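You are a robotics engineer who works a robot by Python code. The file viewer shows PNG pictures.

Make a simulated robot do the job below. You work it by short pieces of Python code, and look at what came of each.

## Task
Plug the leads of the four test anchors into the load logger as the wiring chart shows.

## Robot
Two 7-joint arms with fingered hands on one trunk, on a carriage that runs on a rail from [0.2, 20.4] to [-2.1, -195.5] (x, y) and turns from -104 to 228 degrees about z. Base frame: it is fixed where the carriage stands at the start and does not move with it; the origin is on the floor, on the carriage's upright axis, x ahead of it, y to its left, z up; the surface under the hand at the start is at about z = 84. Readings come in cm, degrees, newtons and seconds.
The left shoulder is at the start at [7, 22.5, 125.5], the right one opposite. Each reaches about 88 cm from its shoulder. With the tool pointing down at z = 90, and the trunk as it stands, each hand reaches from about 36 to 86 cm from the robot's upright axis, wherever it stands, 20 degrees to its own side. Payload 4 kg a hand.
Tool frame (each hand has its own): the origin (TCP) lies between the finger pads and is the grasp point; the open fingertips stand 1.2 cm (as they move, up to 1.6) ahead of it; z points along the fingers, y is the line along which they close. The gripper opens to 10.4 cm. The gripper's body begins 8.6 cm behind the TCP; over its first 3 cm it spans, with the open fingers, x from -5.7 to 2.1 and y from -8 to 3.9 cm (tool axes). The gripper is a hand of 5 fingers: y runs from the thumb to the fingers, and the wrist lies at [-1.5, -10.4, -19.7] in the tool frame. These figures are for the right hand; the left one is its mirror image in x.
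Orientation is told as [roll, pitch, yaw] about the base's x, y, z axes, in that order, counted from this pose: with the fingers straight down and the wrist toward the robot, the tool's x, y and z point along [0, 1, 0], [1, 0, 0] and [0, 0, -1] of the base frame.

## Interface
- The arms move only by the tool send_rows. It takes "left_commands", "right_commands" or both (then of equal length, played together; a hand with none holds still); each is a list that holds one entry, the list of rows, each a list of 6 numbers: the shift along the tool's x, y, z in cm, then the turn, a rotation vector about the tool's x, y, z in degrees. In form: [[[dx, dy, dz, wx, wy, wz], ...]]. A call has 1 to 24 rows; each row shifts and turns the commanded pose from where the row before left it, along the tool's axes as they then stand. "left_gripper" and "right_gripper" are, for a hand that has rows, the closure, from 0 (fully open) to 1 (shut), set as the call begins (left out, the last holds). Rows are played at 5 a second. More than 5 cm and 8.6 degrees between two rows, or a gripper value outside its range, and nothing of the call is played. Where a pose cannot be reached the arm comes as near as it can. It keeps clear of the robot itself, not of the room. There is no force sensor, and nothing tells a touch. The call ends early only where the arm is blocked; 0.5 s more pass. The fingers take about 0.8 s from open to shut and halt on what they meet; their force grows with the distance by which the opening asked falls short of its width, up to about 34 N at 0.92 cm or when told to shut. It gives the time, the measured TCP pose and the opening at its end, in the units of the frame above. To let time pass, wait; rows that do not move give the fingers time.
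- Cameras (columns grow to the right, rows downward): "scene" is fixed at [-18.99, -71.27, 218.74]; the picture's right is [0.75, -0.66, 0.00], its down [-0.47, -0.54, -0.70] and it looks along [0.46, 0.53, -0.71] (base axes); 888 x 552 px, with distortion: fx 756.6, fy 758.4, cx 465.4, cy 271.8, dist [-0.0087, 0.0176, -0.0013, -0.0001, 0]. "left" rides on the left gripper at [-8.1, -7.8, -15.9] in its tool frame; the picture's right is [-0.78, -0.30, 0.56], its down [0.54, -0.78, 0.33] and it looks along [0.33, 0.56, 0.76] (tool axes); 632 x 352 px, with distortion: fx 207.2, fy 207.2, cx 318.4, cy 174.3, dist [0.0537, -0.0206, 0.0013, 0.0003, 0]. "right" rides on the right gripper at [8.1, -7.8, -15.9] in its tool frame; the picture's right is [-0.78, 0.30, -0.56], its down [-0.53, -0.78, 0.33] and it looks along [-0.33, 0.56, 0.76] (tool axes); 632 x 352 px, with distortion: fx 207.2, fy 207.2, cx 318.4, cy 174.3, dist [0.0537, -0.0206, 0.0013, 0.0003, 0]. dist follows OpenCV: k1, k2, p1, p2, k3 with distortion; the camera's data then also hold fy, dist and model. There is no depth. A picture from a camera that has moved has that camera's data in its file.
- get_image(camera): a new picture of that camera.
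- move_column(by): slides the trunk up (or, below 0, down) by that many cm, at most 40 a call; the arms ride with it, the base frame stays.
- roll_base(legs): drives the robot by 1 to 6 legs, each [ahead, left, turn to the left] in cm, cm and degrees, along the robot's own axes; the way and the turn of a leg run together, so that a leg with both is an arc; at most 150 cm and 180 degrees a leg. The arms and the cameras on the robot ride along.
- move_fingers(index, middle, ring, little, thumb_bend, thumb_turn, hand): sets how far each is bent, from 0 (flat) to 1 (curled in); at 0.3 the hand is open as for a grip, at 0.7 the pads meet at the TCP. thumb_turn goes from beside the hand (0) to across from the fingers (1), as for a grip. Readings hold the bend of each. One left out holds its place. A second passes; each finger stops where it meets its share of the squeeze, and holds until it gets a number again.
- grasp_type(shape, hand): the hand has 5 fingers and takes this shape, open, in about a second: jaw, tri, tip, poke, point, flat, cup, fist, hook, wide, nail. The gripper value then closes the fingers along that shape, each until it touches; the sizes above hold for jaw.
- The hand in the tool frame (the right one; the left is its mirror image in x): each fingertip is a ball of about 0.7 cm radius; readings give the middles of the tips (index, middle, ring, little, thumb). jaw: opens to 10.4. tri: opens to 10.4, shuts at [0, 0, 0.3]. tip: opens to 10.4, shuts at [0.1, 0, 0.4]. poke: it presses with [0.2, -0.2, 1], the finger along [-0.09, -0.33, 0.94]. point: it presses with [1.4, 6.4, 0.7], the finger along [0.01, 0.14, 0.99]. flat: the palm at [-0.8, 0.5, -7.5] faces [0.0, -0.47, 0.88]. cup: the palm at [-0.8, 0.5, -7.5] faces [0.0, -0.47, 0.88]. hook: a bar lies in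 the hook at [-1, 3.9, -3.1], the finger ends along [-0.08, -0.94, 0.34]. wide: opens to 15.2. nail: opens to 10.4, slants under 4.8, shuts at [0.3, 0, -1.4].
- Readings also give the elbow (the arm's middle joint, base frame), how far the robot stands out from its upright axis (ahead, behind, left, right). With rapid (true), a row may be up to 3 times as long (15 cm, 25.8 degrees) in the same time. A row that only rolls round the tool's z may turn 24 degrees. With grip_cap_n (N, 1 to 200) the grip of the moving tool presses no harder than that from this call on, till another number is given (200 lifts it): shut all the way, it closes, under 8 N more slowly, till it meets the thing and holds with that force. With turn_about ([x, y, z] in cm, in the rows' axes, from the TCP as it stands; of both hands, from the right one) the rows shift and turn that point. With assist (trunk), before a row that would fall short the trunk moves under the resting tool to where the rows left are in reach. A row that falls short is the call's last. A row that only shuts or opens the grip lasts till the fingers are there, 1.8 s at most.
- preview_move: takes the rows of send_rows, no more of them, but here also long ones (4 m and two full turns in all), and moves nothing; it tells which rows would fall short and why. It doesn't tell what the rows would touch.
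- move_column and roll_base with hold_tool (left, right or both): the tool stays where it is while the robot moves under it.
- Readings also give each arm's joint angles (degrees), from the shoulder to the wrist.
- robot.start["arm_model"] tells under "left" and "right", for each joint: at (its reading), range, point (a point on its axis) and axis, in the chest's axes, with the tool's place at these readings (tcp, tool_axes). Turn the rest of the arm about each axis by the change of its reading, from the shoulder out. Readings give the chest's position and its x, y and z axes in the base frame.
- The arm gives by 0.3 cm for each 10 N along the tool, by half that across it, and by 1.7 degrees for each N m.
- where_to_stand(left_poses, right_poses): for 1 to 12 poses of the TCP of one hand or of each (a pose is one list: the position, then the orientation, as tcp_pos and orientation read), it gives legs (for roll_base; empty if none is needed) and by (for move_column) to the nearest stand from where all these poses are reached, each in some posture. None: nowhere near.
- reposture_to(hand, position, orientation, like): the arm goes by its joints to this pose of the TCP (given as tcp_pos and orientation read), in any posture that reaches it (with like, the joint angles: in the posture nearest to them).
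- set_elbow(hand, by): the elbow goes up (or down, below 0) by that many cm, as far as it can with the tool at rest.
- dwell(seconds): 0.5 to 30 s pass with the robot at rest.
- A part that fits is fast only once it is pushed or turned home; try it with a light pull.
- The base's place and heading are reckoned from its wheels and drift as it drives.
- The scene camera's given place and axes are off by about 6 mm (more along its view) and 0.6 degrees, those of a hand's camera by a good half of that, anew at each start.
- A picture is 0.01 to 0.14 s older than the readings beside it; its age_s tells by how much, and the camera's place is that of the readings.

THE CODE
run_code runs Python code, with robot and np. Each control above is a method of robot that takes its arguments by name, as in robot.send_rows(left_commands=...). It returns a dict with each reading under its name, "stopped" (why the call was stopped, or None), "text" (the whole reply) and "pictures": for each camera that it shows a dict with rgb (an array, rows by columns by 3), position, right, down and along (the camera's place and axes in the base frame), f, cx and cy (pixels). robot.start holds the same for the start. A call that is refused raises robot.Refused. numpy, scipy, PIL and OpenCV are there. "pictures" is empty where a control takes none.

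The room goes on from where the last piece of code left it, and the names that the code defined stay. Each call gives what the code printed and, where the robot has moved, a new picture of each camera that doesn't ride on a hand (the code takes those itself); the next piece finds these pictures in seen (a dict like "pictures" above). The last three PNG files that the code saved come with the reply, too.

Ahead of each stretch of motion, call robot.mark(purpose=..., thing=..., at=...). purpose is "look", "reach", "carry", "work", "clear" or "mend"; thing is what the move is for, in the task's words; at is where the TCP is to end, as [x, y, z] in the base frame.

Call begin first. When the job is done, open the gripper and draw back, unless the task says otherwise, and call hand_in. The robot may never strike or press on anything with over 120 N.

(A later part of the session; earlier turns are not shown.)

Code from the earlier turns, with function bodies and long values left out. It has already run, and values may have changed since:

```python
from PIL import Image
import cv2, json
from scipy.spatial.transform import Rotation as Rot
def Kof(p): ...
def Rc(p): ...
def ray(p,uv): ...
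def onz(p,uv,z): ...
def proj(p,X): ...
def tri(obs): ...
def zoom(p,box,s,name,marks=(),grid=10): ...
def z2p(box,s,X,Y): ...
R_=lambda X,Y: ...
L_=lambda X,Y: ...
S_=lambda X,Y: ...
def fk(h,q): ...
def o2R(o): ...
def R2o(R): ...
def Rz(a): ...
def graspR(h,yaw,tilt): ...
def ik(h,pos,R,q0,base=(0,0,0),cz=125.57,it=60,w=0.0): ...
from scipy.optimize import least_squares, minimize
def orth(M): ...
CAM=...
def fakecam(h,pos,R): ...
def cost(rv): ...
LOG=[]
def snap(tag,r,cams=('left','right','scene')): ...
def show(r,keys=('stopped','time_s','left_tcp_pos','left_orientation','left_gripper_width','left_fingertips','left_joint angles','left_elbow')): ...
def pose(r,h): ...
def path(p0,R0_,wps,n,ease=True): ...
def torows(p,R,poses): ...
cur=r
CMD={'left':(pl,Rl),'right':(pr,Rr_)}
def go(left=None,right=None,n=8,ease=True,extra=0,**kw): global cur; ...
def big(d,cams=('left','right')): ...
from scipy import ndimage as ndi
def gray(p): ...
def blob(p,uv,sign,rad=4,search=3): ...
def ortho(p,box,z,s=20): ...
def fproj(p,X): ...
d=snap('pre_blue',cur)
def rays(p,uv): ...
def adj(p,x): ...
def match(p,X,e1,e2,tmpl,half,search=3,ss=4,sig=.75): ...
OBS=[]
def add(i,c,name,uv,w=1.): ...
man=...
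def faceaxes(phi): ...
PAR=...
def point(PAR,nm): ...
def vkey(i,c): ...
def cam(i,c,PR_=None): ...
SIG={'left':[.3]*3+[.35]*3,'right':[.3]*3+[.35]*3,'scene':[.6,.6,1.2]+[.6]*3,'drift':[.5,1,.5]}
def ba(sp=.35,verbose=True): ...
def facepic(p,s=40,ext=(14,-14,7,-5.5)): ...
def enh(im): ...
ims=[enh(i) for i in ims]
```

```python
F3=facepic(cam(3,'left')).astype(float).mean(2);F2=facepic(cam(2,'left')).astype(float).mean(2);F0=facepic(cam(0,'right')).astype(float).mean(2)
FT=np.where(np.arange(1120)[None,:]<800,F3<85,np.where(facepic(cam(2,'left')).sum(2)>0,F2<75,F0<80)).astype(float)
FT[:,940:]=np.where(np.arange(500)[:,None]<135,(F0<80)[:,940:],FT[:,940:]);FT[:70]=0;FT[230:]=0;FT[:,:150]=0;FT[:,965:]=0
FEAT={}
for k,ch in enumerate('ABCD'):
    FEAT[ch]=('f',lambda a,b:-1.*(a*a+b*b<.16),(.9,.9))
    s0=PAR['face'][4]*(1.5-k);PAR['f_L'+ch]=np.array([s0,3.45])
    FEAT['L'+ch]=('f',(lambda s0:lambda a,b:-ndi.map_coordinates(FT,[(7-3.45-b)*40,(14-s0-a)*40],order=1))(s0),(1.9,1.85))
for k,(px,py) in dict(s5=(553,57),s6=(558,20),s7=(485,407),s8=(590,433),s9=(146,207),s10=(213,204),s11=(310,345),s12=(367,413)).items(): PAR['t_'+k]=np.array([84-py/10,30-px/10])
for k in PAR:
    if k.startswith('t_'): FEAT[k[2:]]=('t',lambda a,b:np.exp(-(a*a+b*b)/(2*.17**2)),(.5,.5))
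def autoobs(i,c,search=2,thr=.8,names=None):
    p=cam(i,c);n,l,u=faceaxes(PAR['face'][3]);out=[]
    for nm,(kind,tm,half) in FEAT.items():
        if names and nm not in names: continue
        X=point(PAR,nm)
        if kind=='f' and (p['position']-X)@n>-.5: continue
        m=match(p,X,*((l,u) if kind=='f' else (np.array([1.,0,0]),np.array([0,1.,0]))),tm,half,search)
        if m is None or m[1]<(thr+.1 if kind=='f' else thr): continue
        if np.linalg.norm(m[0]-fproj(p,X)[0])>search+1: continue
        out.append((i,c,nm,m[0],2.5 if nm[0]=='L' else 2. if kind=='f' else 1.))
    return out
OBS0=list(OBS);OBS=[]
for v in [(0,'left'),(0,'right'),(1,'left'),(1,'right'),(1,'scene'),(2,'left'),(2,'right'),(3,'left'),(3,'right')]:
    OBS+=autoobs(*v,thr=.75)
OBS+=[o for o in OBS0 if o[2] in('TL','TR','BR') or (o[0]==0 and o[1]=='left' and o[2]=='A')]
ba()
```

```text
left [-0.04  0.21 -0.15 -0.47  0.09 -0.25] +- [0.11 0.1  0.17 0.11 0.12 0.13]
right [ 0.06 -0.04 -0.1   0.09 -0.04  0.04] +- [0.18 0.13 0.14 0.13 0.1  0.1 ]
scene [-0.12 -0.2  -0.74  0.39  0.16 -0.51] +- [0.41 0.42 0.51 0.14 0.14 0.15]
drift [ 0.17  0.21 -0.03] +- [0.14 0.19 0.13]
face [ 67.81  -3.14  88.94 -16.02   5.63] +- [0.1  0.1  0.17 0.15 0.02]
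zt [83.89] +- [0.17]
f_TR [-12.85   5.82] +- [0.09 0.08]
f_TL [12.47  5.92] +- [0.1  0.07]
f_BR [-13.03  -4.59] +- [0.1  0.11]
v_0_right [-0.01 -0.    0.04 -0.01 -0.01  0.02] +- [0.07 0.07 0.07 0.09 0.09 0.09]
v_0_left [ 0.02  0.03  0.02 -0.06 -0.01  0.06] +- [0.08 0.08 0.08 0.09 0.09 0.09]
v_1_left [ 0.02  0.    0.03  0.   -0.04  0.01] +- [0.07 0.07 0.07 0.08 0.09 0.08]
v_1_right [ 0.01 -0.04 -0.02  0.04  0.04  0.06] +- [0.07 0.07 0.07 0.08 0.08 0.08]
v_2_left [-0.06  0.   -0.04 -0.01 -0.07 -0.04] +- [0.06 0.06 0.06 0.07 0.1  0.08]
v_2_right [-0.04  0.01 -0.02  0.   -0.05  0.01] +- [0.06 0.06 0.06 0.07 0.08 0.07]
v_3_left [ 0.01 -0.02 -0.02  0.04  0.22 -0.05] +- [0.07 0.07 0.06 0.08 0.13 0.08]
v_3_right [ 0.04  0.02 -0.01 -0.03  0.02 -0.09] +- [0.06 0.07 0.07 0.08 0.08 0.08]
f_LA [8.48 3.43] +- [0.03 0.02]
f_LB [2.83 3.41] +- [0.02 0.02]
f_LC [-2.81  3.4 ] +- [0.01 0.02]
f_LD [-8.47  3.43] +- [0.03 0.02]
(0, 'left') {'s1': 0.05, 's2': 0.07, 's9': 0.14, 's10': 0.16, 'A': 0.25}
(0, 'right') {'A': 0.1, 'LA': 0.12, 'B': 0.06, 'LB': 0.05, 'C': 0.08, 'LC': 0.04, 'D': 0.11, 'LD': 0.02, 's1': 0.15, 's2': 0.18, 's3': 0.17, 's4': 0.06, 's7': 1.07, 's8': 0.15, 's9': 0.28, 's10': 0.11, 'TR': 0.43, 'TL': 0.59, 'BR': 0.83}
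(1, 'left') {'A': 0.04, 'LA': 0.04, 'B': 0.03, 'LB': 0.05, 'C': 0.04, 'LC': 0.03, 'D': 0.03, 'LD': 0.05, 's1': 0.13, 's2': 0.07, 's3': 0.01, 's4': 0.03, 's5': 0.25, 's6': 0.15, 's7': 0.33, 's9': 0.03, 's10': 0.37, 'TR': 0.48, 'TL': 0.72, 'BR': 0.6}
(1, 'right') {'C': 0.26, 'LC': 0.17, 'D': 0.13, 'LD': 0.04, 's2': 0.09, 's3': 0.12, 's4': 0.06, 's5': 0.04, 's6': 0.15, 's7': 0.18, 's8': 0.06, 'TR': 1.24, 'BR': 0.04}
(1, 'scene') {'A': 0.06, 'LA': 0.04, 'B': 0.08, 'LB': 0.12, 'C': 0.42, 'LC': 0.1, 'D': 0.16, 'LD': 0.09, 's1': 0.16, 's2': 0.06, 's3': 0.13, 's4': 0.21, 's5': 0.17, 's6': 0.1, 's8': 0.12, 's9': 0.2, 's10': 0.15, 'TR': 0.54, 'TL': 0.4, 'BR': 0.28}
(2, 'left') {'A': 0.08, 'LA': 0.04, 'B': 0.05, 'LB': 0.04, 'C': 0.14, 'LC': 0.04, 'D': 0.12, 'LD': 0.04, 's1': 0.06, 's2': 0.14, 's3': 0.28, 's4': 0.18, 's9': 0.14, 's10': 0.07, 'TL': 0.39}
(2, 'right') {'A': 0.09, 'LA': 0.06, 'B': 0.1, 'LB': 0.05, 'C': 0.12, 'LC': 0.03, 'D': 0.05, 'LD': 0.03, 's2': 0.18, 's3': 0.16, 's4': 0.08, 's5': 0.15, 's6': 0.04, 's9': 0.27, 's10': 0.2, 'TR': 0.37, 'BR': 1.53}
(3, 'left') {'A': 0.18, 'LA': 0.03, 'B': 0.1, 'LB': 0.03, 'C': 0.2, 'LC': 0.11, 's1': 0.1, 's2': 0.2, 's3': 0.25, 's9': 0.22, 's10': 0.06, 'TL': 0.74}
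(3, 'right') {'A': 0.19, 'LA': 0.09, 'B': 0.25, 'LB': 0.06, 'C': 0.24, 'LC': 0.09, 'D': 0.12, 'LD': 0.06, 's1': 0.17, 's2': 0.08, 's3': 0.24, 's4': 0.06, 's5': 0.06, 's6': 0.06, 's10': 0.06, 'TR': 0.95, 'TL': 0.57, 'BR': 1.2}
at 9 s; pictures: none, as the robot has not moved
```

```python
DIM=np.array([.85,3.3,.3,2.9])  # body radius, body length, pin radius, pin length
def axis(yp):
    y,p_=np.radians(yp);return np.array([np.cos(p_)*np.cos(y),np.cos(p_)*np.sin(y),np.sin(p_)])
def sil(o,x,dim):
    """outline points X, outward normals N, valid flags, part ids for a plug x=(front centre, yaw, pitch) seen from o"""
    F=x[:3];a=axis(x[3:5]);rb,Lb,rp,Lp=dim
    w=(o-F)-a*((o-F)@a);D=np.linalg.norm(w);w/=D;s=np.cross(a,w);X=[];N=[];V=[];K=[]
    for r_,ts,k in((rb,-Lb*np.linspace(.08,.92,12),0),(rp,Lp*np.linspace(.12,.88,12),1)):
        for sg in(1,-1):
            n=w*r_/D+sg*s*np.sqrt(1-(r_/D)**2)
            for t in ts: X.append(F+a*t+n*r_);N.append(n);V.append(True);K.append(k)
    for t,sg in((0,1),(-Lb,-1)):
        C=F+a*t;cap=sg*((o-C)@a)>0
        for ang in np.radians([-58,-48,-38,38,48,58]):
            n=(-w if cap else w)*np.cos(ang)+s*np.sin(ang)
            tg=np.cross(a,n);P_=C+n*(rb-.02);m=np.cross(tg,P_-o);m/=np.linalg.norm(m);m*=np.sign(m@a*sg)
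            X.append(P_);N.append(m);V.append(True);K.append(2)
    C=F+a*(Lp-rp);v=(C-o)/np.linalg.norm(C-o);e=a-v*(a@v);e/=np.linalg.norm(e)
    for ang in np.radians([-50,-25,0,25,50]):
        n=e*np.cos(ang)+np.cross(v,e)*np.sin(ang);X.append(C+n*rp);N.append(n);V.append(True);K.append(3)
    return np.array(X),np.array(N),np.array(V),np.array(K)
def outline(p,x,dim):
    X,N,V,K=sil(p['position'],x,dim);u=fproj(p,X);v=(X-p['position']);tg=np.cross(N,v);tg/=np.linalg.norm(tg,axis=1,keepdims=True)
    t=fproj(p,X+.02*tg)-u;n=np.stack([t[:,1],-t[:,0]],1);n/=np.linalg.norm(n,axis=1,keepdims=True)
    n*=np.sign(((fproj(p,X+.02*N)-u)*n).sum(1))[:,None];return u,n,K
def feat(p):
    if 'ft' not in p:
        I=p['rgb'].astype(float)+12;Lg=np.log(I)
        p['ft']=np.stack([I.mean(2)/200,(Lg[...,0]-Lg[...,2])*1.0,(Lg[...,1]-.5*Lg[...,0]-.5*Lg[...,2])*1.4],-1)
    return p['ft']
def edges(p,u,n,K,rng):
    ft=feat(p);H,W=ft.shape[:2];ts=np.arange(-rng-.75,rng+.76,.25);tg=np.stack([-n[:,1],n[:,0]],1)
    prof=0
    for off in(-.8,0,.8):
        Q=u[:,None]+n[:,None]*ts[None,:,None]+off*tg[:,None]
        prof=prof+np.stack([ndi.map_coordinates(ft[...,c],[Q[...,1],Q[...,0]],order=3,mode='nearest') for c in range(3)],-1)/3
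    g=(prof[:,4:]-prof[:,:-4]);tt=ts[2:-2]
    pin=(K==1)|(K==3)
    G=np.linalg.norm(g,axis=2)
    G[pin]=np.maximum(0,g[pin,:,0]*1.5+g[pin,:,1]*.7)   # the pin's rim is darker and greyer than what is behind
    j=(G*np.exp(-.5*(tt/(rng*1.2))**2)).argmax(1);j2=np.clip(j,1,len(tt)-2);I=np.arange(len(u))
    a,b,c=G[I,j2-1],G[I,j2],G[I,j2+1];dl=np.clip(.5*(a-c)/np.minimum(a-2*b+c,-1e-9),-1,1)
    ok=(j==j2)&(b>.035)&(u[:,0]>2)&(u[:,0]<W-3)&(u[:,1]>2)&(u[:,1]<H-3)
    return u+n*(tt[j2]+dl*.25)[:,None],ok
def fitplug(views,x0,dim=None,free=False,rngs=(2.5,1.5,1,1),masks=None,prior=None,name=None,zs=10,verbose=True):
    dim=DIM.copy() if dim is None else dim;x=np.array(x0,float)
    for rng in rngs:
        E=[]
        for k,p in enumerate(views):
            u,n,K=outline(p,x,dim);e,ok=edges(p,u,n,K,rng)
            if masks and masks[k] is not None: ok&=~masks[k](u,K)
            E.append((e,n,ok))
        def res(z):
            dm=z[5:] if free else dim
            out=[(((outline(p,z[:5],dm)[0]-e)*n).sum(1)/.25)[ok] for p,(e,n,ok) in zip(views,E)]
            if prior: out.append(prior(z))
            return np.concatenate(out)
        s=least_squares(res,np.r_[x,dim] if free else x,loss='cauchy',f_scale=1.2);x=s.x[:5]
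        if free: dim=s.x[5:]
    sd=np.sqrt(np.diag(np.linalg.pinv(s.jac.T@s.jac)))
    if verbose: print('plug',s.x,'sd',sd,'n',len(s.fun),'med',np.median(abs(s.fun))*.25)
    if name:
        tiles=[]
        for p,(e,n,ok) in zip(views,E):
            u=outline(p,x,dim)[0];c=(u.min(0)+u.max(0))/2;h=int(max((u.max(0)-u.min(0)).max()/2+10,20));sc=zs*35/h
            M=np.array([[sc,0,zs*35-sc*c[0]],[0,sc,zs*35-sc*c[1]]]);t=cv2.warpAffine(p['rgb'],M,(70*zs,70*zs),flags=cv2.INTER_CUBIC)
            for q in u: cv2.circle(t,tuple(np.round(M@np.r_[q,1]).astype(int).tolist()),2,(255,0,255),-1)
            for q in e[ok]: cv2.circle(t,tuple(np.round(M@np.r_[q,1]).astype(int).tolist()),2,(0,255,255),-1)
            tiles.append(t)
        while len(tiles)>2 and len(tiles)%3: tiles.append(tiles[0]*0)
        k=min(3,len(tiles));Image.fromarray(np.vstack([np.hstack(tiles[i:i+k]) for i in range(0,len(tiles),k)])).save(name)
    return (x,dim) if free else x
zt=PAR['zt'][0]
VS=[cam(*v) for v in [(0,'right'),(1,'left'),(2,'left'),(2,'right'),(3,'left'),(3,'right')]]
PLUG={}
for k,x0 in dict(y=(56.8,-3.3,zt+.85,1,0),r=(54.9,-15.4,zt+.85,2,0),b=(56.8,2.8,zt+.85,-2,0),g=(55.2,10.1,zt+.85,0,0)).items():
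    PLUG[k],dm=fitplug(VS,x0,free=True,name='p_%s.png'%k if k!='g' else None,zs=7)
```

```text
plug [56.82 -3.42 84.74  1.53 -1.16  0.82  3.17  0.33  3.01] sd [0.01 0.   0.01 0.12 0.2  0.   0.01 0.   0.01] n 376 med 0.1859967121236807
plug [ 55.18 -15.25  84.68   2.76   0.03   0.77   3.53   0.32   3.02] sd [0.01 0.   0.   0.09 0.14 0.   0.01 0.   0.01] n 278 med 0.13356220674595826
plug [56.92  2.72 84.7  -3.22 -0.6   0.76  3.15  0.36  3.01] sd [0.01 0.   0.01 0.15 0.21 0.   0.01 0.   0.01] n 383 med 0.1588745478324204
plug [55.33  9.88 84.71 -0.54 -0.57  0.76  3.13  0.37  3.02] sd [0.01 0.01 0.01 0.23 0.3  0.01 0.02 0.01 0.01] n 346 med 0.17062216714508
at 9 s; pictures: p_y.png, p_r.png, p_b.png
```

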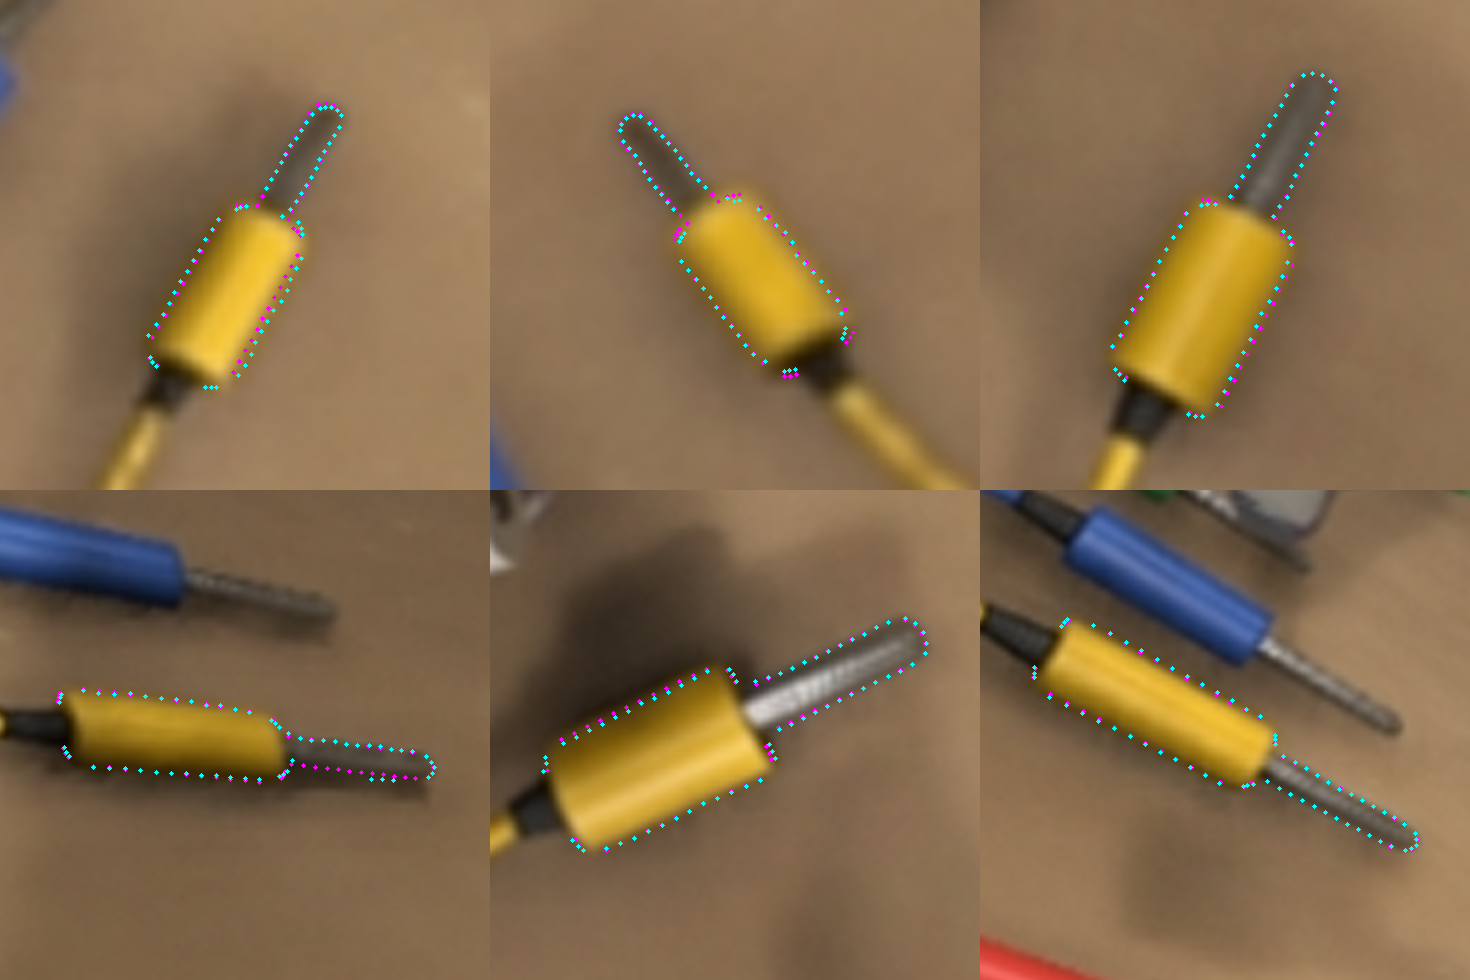

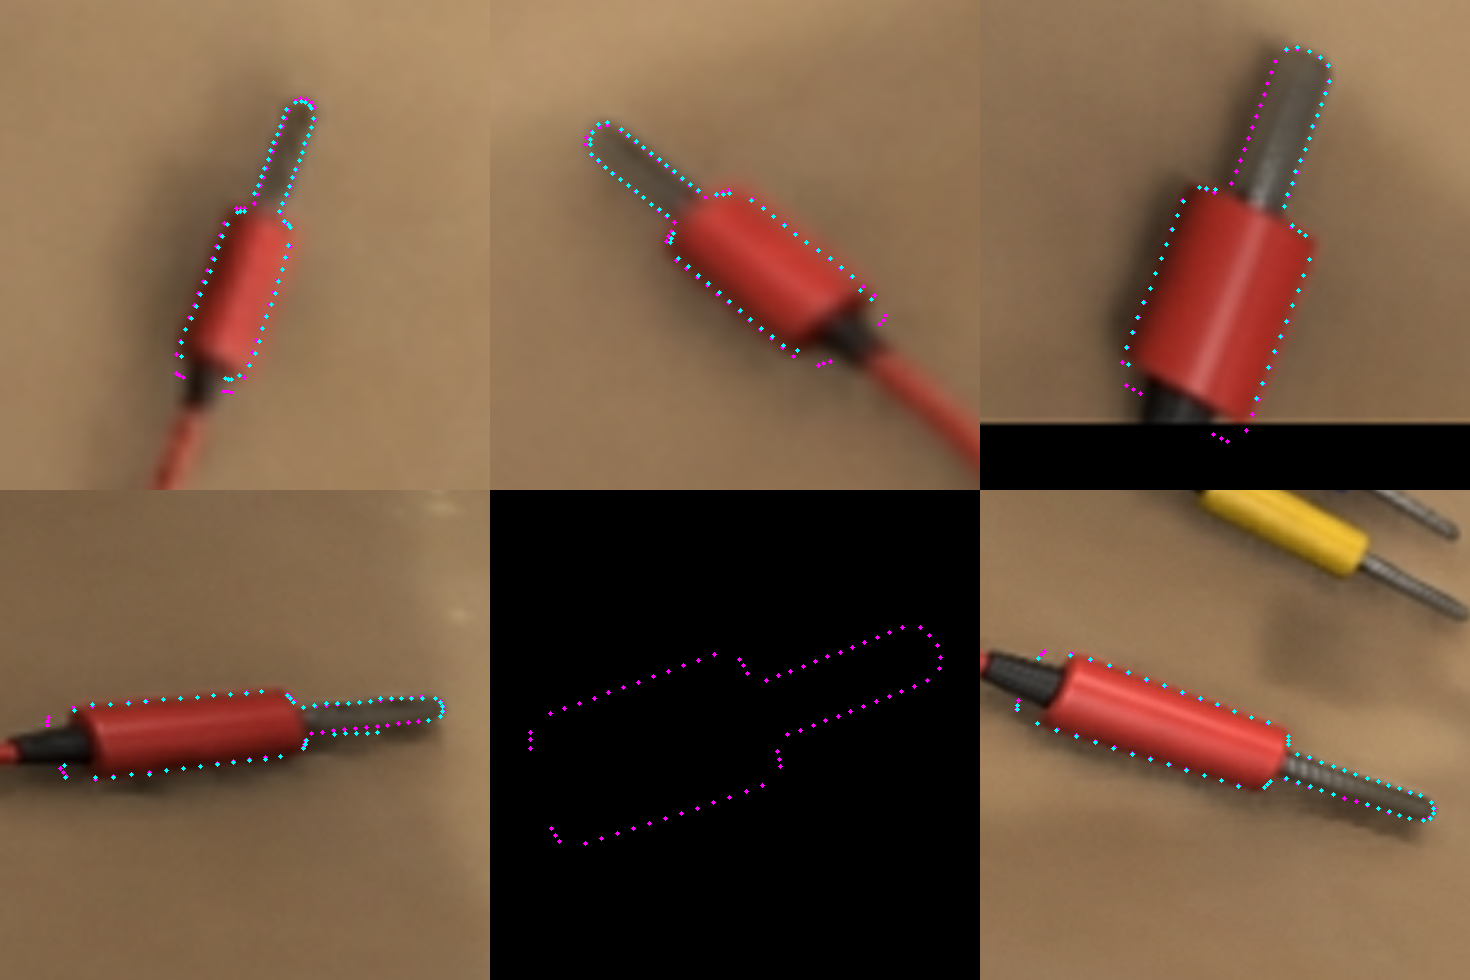

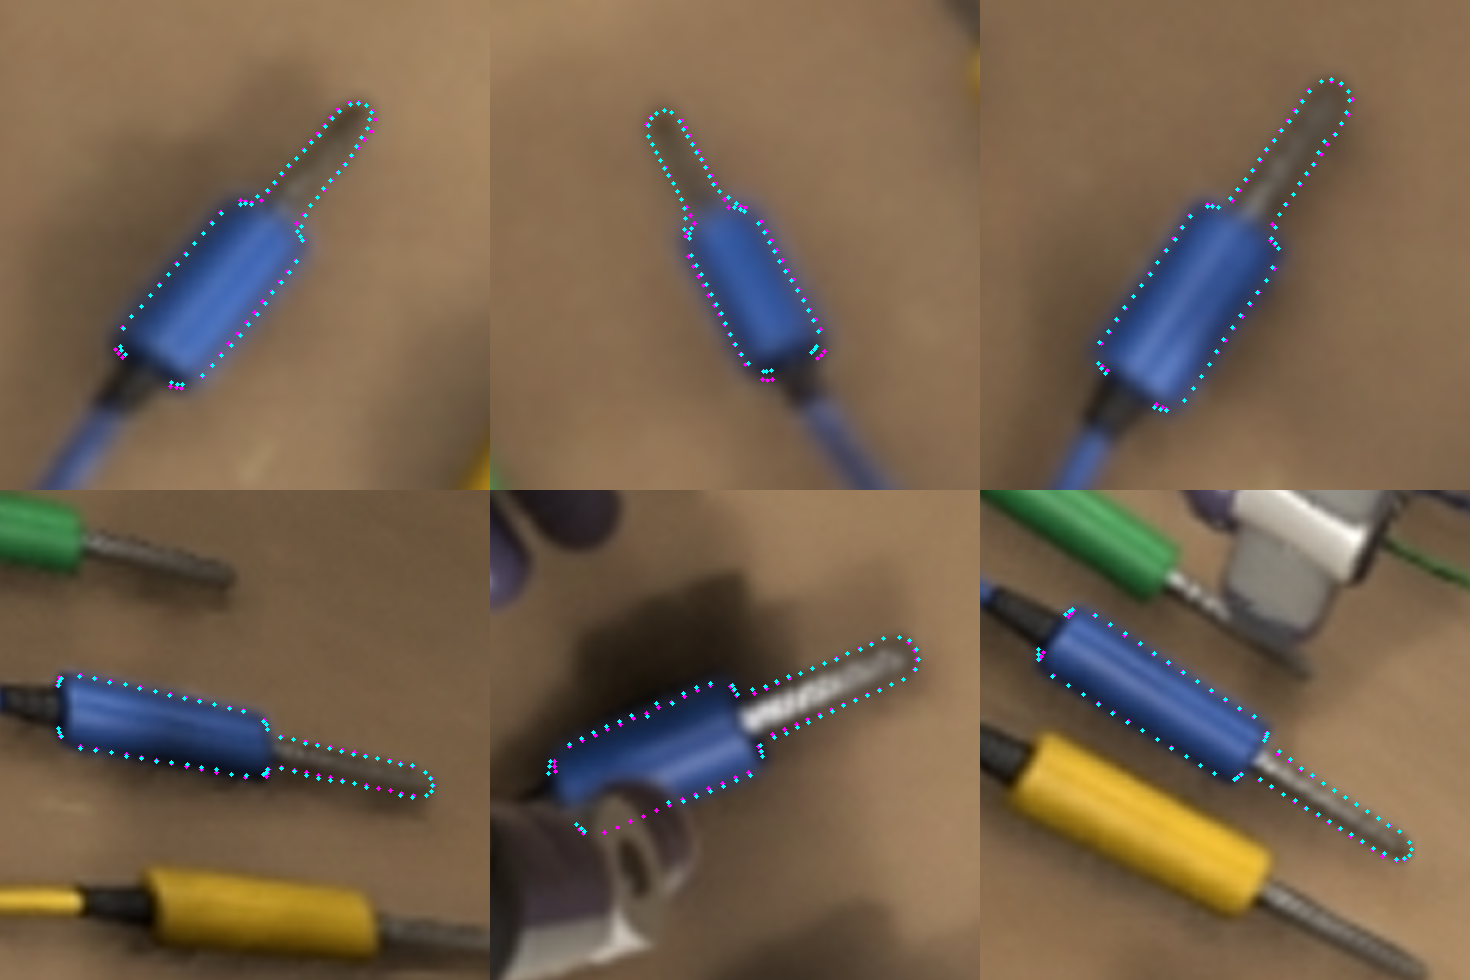

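```python
DIM=np.array([.79,3.18,.33,3.01])
def toolpose(i):
    """left TCP pose of picture i, with the fitted reading error taken out"""
    p0=LOG[i]['left'];a=adj(p0,PAR['left']);b=cam(i,'left');p,R=pose(LOG[i]['r'],'left')
    Q=Rc(b)@Rc(a).T;return b['position']+Q@(p-a['position']),Q@R
def ballmarks(p,C,rad=.7,n=24):
    v=C-p['position'];v/=np.linalg.norm(v);e=np.cross(v,[0,0,1.]);e/=np.linalg.norm(e);f=np.cross(v,e)
    return list(fproj(p,[C+rad*(e*np.cos(t)+f*np.sin(t)) for t in np.linspace(0,2*np.pi,n,endpoint=False)]))
def tipsW(i):
    p,R=toolpose(i);return np.array(LOG[i]['r']['left_fingertips'])[[0,1,4]]@R.T+p
print(toolpose(3)[0],tipsW(3))
zoom(cam(3,'left'),(280,160,360,260),12,'l.png',sum([ballmarks(cam(3,'left'),C) for C in tipsW(3)],[]))
zoom(cam(3,'right'),(70,0,150,50),14,'r.png',sum([ballmarks(cam(3,'right'),C) for C in tipsW(3)],[]))
zoom(cam(2,'scene'),(440,310,510,370),14,'s.png',sum([ballmarks(cam(2,'scene'),C) for C in tipsW(2)],[]))
```

```text
[55.53  2.95 89.28] [[56.57  5.28 89.13]
 [54.82  5.38 88.8 ]
 [55.5   0.39 88.99]]
at 9 s; pictures: l.png, r.png, s.png
```

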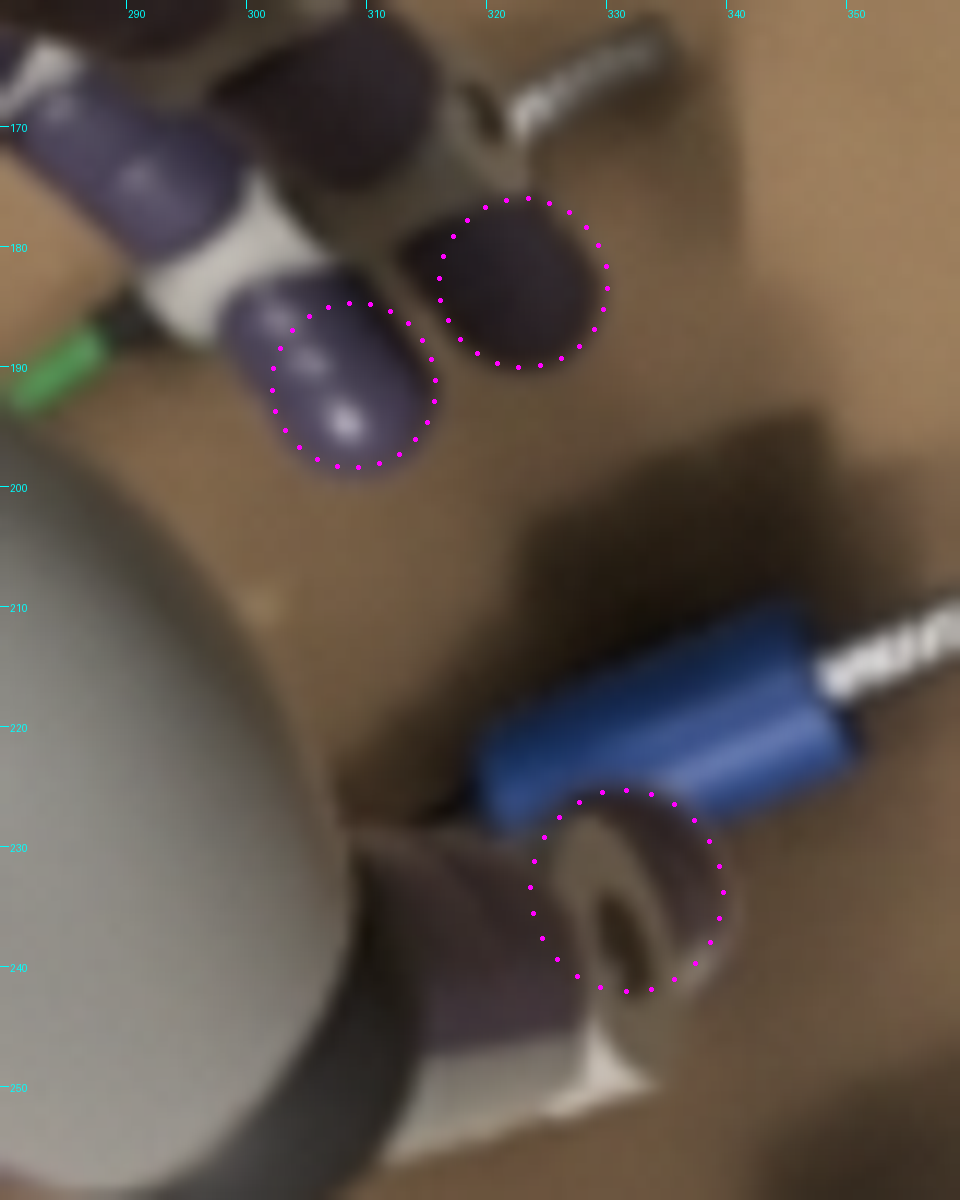

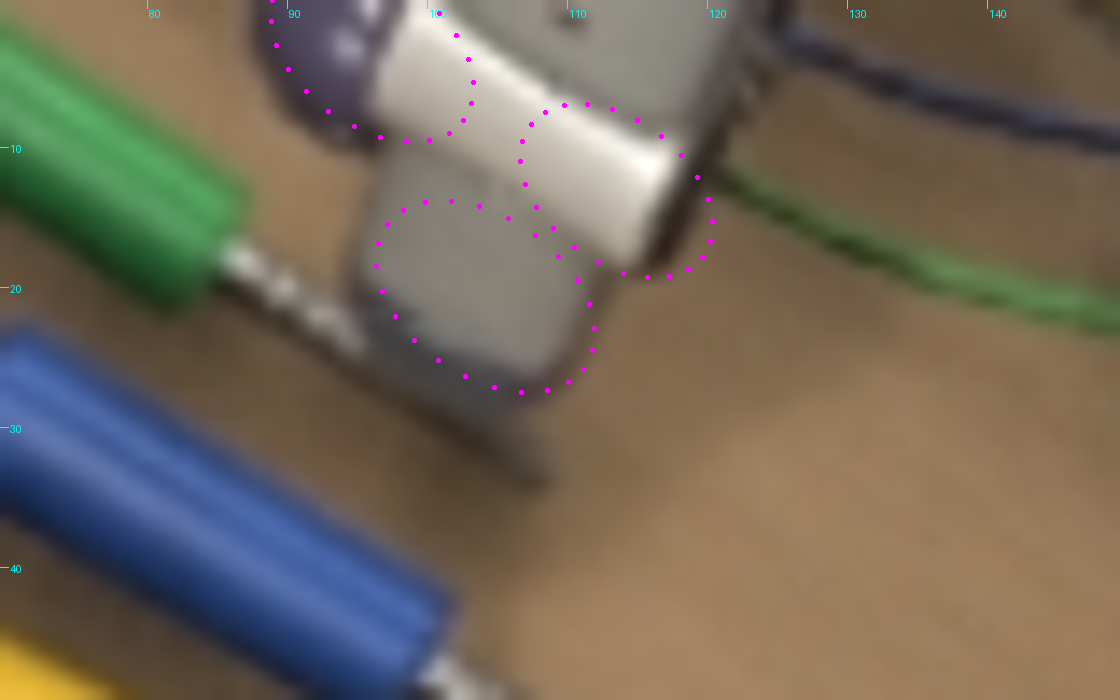

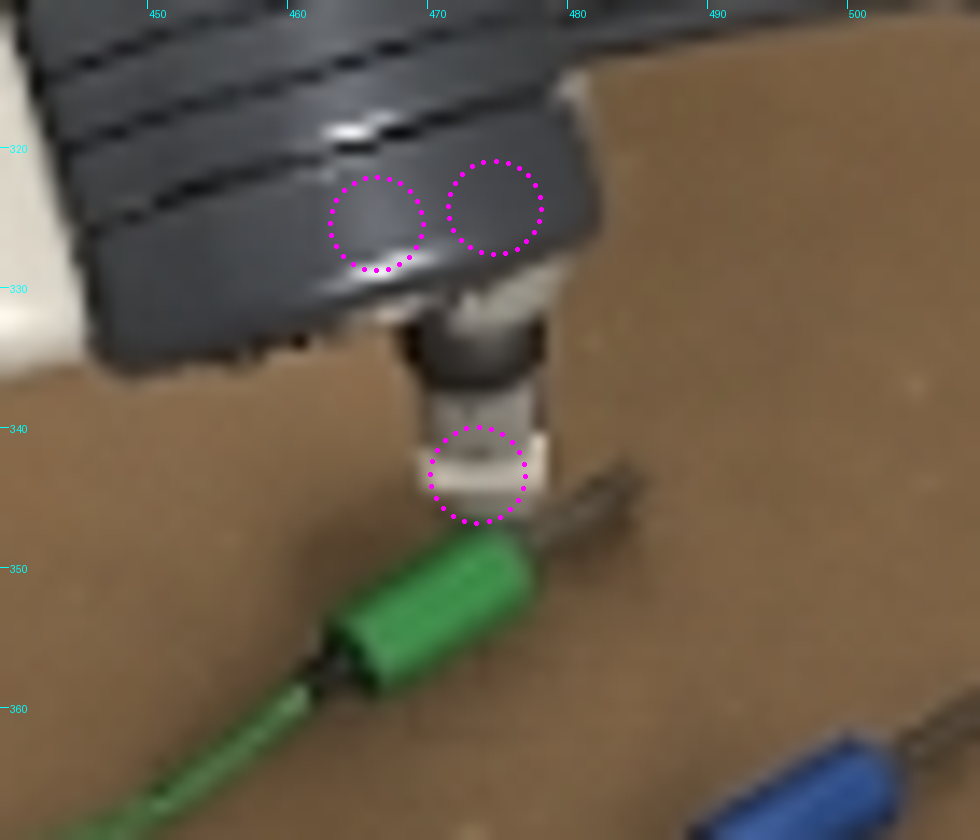

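```python
CMD['left']=(np.array([55.5,2.95,89.24]),CMD['left'][1])
def grasp_pose(x,back=1.9,z=85.12,tilt=12):
    a=axis([x[3],0]);p=x[:3]-a*back+np.array([-a[1],a[0],0])*.05;p[2]=z;return p,graspR('left',x[3],tilt)
gp=grasp_pose(PLUG['b']);print(gp[0])
go(left=[((*gp[0][:2],87),gp[1]),gp],n=6)
d=snap('at_blue',cur)
def reg(i,cams=('left',),verbose=True,search=3):
    """register the hand cameras of picture i on the logger and the bench"""
    for c in cams:
        k=vkey(i,c) if c=='left' else None
        PAR.setdefault(k,np.zeros(6))
        for s_ in (search,1):
            ob=autoobs(i,c,search=s_,thr=.78)
            if not ob: break
            X=np.array([point(PAR,o[2]) for o in ob]);U=np.array([o[3] for o in ob]);Wt=np.array([o[4] for o in ob])[:,None]
            base_=adj(LOG[i][c],PAR[c])
            s=least_squares(lambda x:np.r_[((fproj(adj(base_,x),X)-U)*Wt/.3).ravel(),x/([.1]*3+[.12]*3)],PAR[k],loss='cauchy',f_scale=1.5);PAR[k]=s.x
        if verbose and ob: print('reg',c,PAR[k],{o[2]:round(float(e),2) for o,e in zip(ob,np.linalg.norm(fproj(cam(i,c),X)-U,axis=1))})
    LOG[i]['ob']=ob
    for c in ('right','scene'):
        ob=autoobs(i,c,search=1,thr=.78)
        if ob and verbose: print(c,'shift px',np.median([o[3]-fproj(cam(i,c),point(PAR,o[2]))[0] for o in ob],0),len(ob))
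i=len(LOG)-1;reg(i);print(toolpose(i)[0],tipsW(i))
zoom(cam(i,'left'),(270,140,400,260),10,'l.png',sum([ballmarks(cam(i,'left'),C) for C in tipsW(i)],[]))
zoom(cam(i,'right'),(30,0,150,90),10,'r.png',sum([ballmarks(cam(i,'right'),C) for C in tipsW(i)],[]))
```

```text
[55.02  2.88 85.12]
left cmd [55.02  2.88 85.12] meas [54.98  2.67 85.47] diff [-0.04 -0.21  0.35] rot [ 0.29 -0.22  0.02]
stopped None t 10.6 w 3.31 tips [[-0.91, 2.36, 0.35], [0.88, 2.4, 0.3], [2.37, -0.72, -5.61], [3.69, -0.92, -6.16], [0.0, -2.56, 0.29]] q [23.6, 37.8, -27.7, 94.0, 4.2, -99.9, 108.6] elb [19.1, 4.39, 101.15] [33.81, -73.08, 108.81]
reg left [ 0.05 -0.16 -0.03 -0.05  0.12 -0.11] {'A': 0.17, 'LA': 0.06, 'B': 0.14, 'LB': 0.06, 'C': 0.09, 's2': 0.26, 's3': 0.61, 's9': 0.34, 's10': 0.28}
right shift px [-0.09  0.23] 15
scene shift px [-0.11 -0.09] 8
[55.14  2.72 85.53] [[56.23  5.03 85.39]
 [54.47  5.16 85.05]
 [55.06  0.16 85.23]]
at 11 s; pictures: scene, l.png, r.png
```

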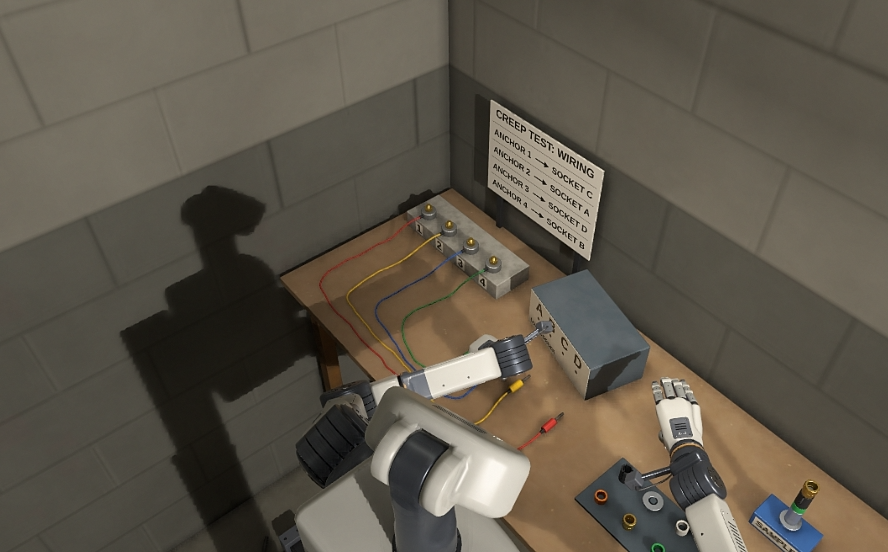

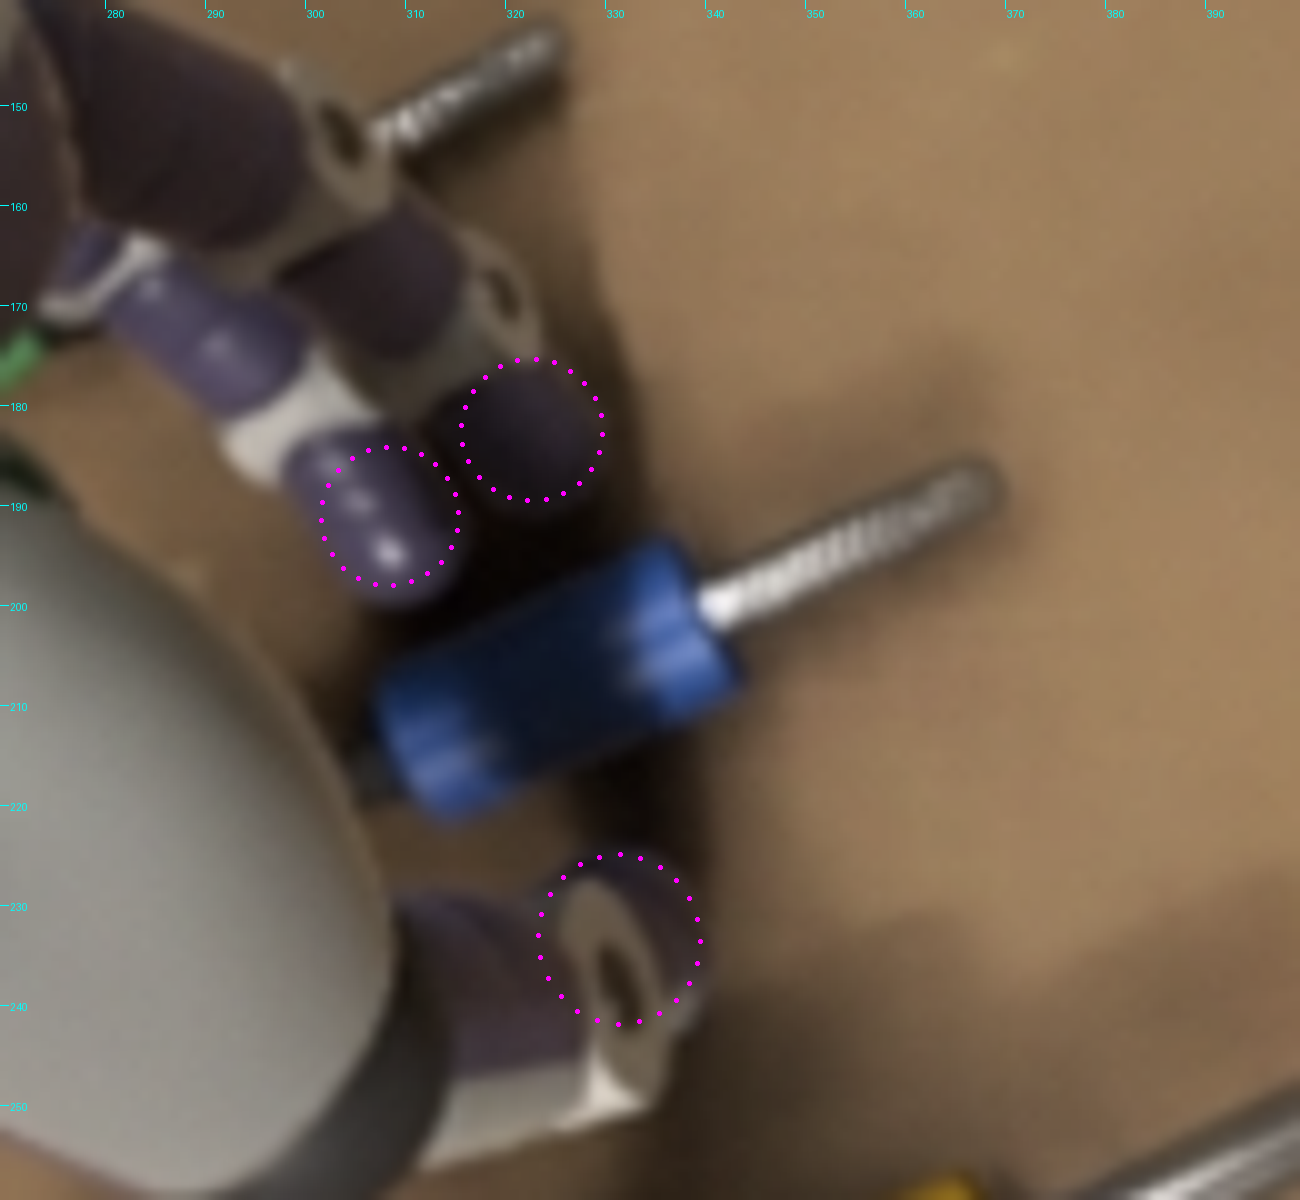

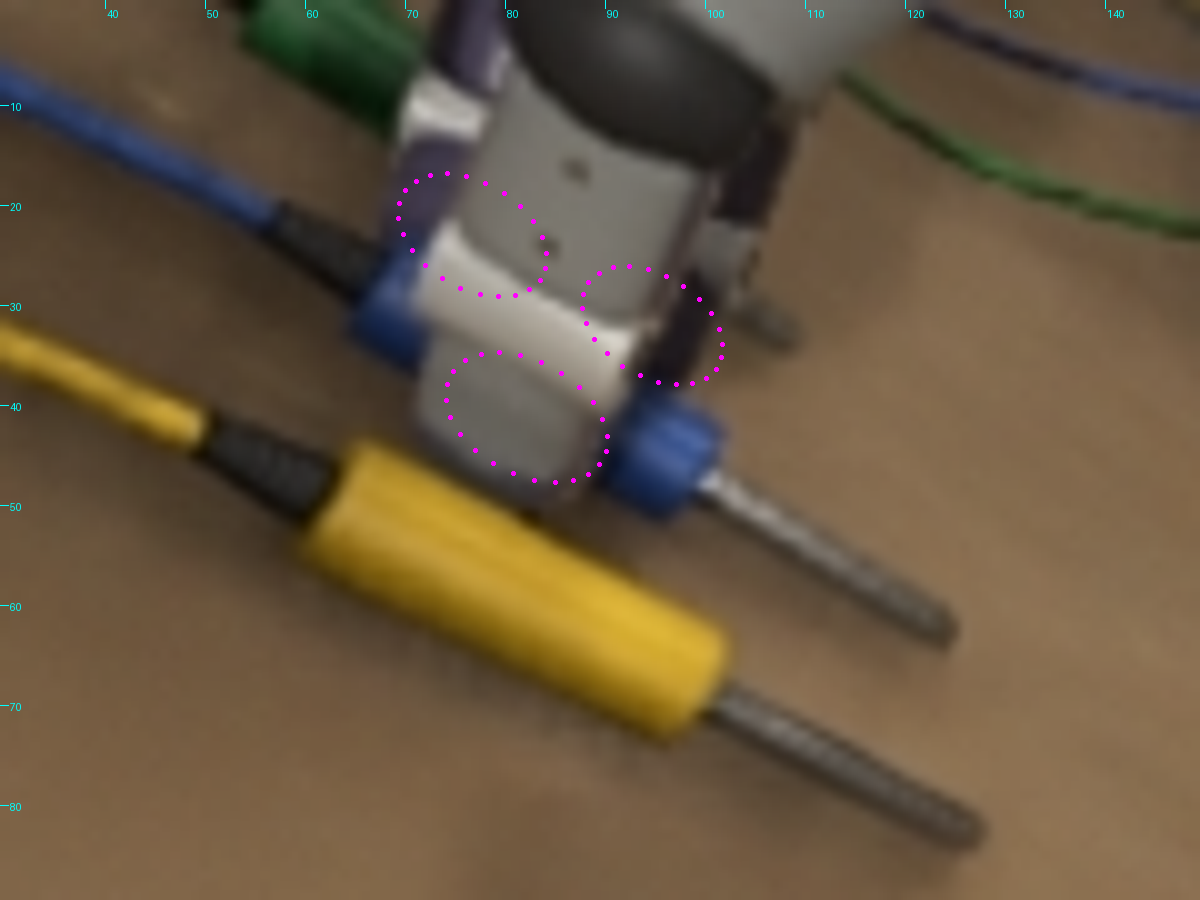

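```python
for j,e in enumerate(LOG):
    p,R=pose(e['r'],'left');c=e['left'];print(e['tag'],R.T@(c['position']-p),np.degrees(Rot.from_matrix(CAM['left'][1].T@R.T@Rc(c)).as_rotvec()),c['age_s'])
p,R=pose(LOG[0]['r'],'left');MT=R.T@(LOG[0]['left']['position']-p);MR=orth(R.T@Rc(LOG[0]['left']))
def readpose(c):
    R=orth(Rc(c))@MR.T;return c['position']-R@MT,R
def toolpose(i):
    p0=LOG[i]['left'];a=adj(p0,PAR['left']);b=cam(i,'left');p,R=readpose(p0)
    Q=Rc(b)@Rc(a).T;return b['position']+Q@(p-a['position']),orth(Q@R)
for j in range(len(LOG)): print(readpose(LOG[j]['left'])[0],toolpose(j)[0])
d2=snap('at_blue2',cur);i=len(LOG)-1;print(readpose(d2['left'])[0]);reg(i);print(toolpose(i)[0],tipsW(i))
zoom(cam(i,'right'),(30,0,150,90),10,'r.png',sum([ballmarks(cam(i,'right'),C) for C in tipsW(i)],[]))
```

```text
start [ -8.31  -7.95 -16.02] [ 0.   -0.06 -0.19] 0.051
slid [ -8.05  -7.9  -15.95] [-0.11 -0.05 -0.2 ] 0.049
mid [ -8.4   -7.85 -15.93] [-0.16 -0.03 -0.26] 0.026
pre_blue [ -8.1   -7.94 -15.9 ] [-0.1  -0.2  -0.23] 0.029
at_blue [ -8.01  -7.92 -15.78] [-0.08 -0.06 -0.16] 0.043
[ 42.08  46.35 113.99] [ 42.24  46.56 113.95]
[ 41.54   8.18 114.1 ] [ 41.56   8.19 114.08]
[49.71  4.83 99.29] [49.65  4.86 99.37]
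[55.19  2.97 89.13] [55.29  2.95 89.13]
[54.72  2.69 85.16] [54.88  2.74 85.22]
[54.72  2.69 85.16]
reg left [ 0.05 -0.15 -0.03 -0.04  0.14 -0.13] {'A': 0.15, 'LA': 0.06, 'B': 0.15, 'LB': 0.06, 'C': 0.07, 's2': 0.3, 's3': 0.6, 's9': 0.35, 's10': 0.06}
right shift px [-0.11  0.16] 15
scene shift px [-0.15 -0.1 ] 8
[54.88  2.74 85.21] [[55.98  5.05 85.07]
 [54.22  5.18 84.73]
 [54.81  0.18 84.92]]
at 11 s; pictures: r.png
```

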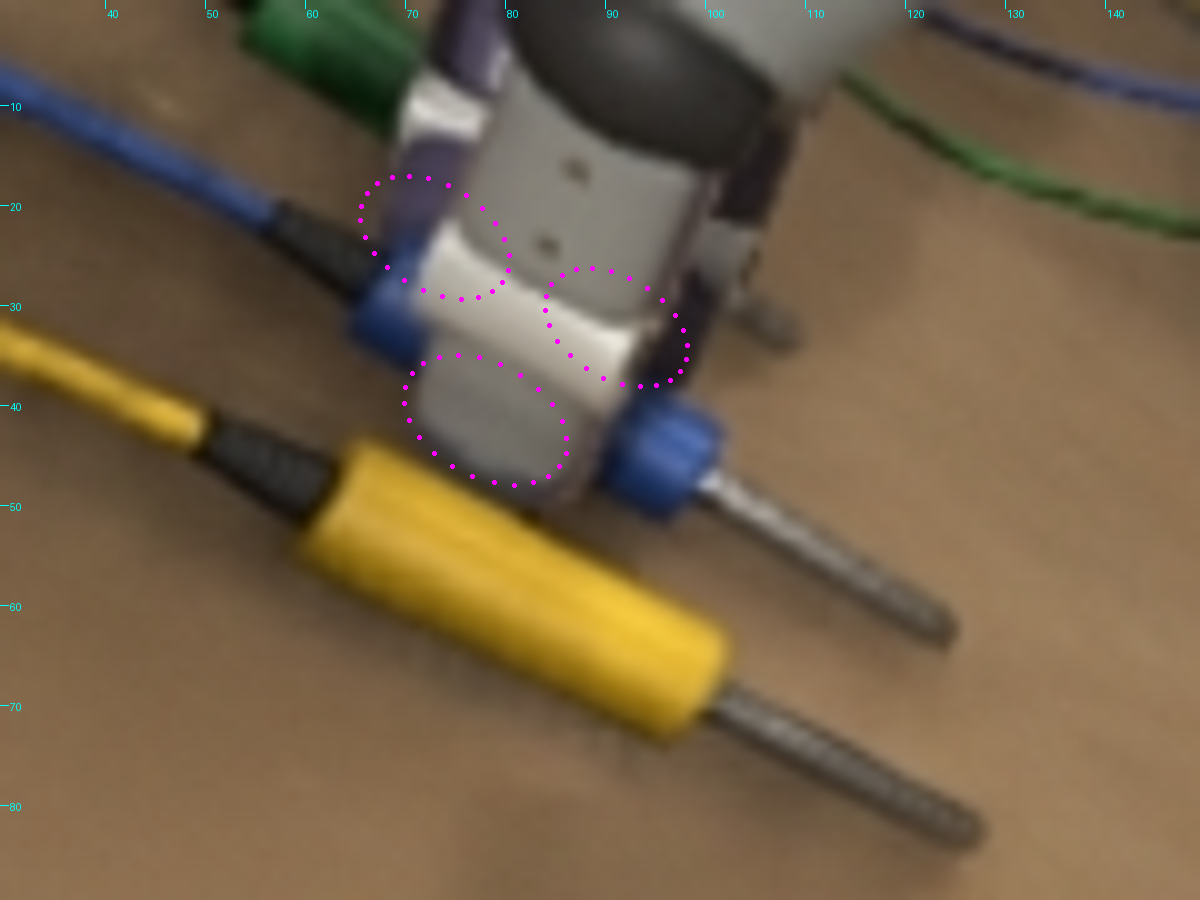

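```python
MT=np.array([-8.12,-7.84,-15.9]);MR=CAM['left'][1]@Rot.from_rotvec(np.radians([-.09,-.08,-.2])).as_matrix()
for j in range(len(LOG)): print(LOG[j]['r']['left_tcp_pos'],readpose(LOG[j]['left'])[0],toolpose(j)[0])
print(tipsW(i))
print('thumb',tri([(cam(i,'left'),(331.8,233)),(cam(i,'right'),(80.5,42.6))]))
print('middle',tri([(cam(i,'left'),(308.8,192.3)),(cam(i,'right'),(75.3,23.5))]))
print('thumb before',tri([(cam(3,'left'),(331.8,233)),(cam(3,'right'),(103,21.3))]),tipsW(3)[2])
print('middle before',tri([(cam(3,'left'),(308.8,192.3)),(cam(3,'right'),(94.8,3.6))]),tipsW(3)[1])
zoom(cam(i,'left'),(270,140,400,260),10,'l.png',sum([ballmarks(cam(i,'left'),C) for C in tipsW(i)],[]))
zoom(cam(i,'right'),(30,0,150,90),10,'r.png',sum([ballmarks(cam(i,'right'),C) for C in tipsW(i)],[]))
x=fitplug([cam(i,'left'),cam(i,'right')],PLUG['b'])
```

```text
[42.08, 46.35, 113.99] [ 41.99  46.14 114.11] [ 42.15  46.35 114.07]
[41.53, 7.9, 114.18] [ 41.46   7.97 114.22] [ 41.47   7.98 114.2 ]
[49.6, 4.83, 99.39] [49.82  4.64 99.44] [49.76  4.67 99.51]
[55.43, 2.97, 89.28] [55.37  2.88 89.29] [55.47  2.86 89.29]
[54.98, 2.67, 85.47] [54.9   2.59 85.32] [55.06  2.65 85.38]
[54.98, 2.67, 85.47] [54.9   2.59 85.32] [55.06  2.65 85.37]
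[[56.15  4.95 85.23]
 [54.4   5.09 84.9 ]
 [54.98  0.09 85.08]]
thumb (array([55.03,  0.28, 84.92]), [0.004580006367659857, 0.0045800063676698635])
middle (array([54.4 ,  5.13, 84.89]), [0.020231750201566524, 0.0202317502015735])
thumb before (array([55.48,  0.51, 88.81]), [0.011990788539941467, 0.011990788539954564]) [55.45  0.3  89.  ]
middle before (array([54.74,  5.41, 88.64]), [0.008463886270019174, 0.00846388627002479]) [54.75  5.29 88.81]
plug [56.93  2.74 84.74 -3.49 -2.12] sd [0.01 0.01 0.01 0.31 0.38] n 122 med 0.2890233806569814
at 11 s; pictures: l.png, r.png
```

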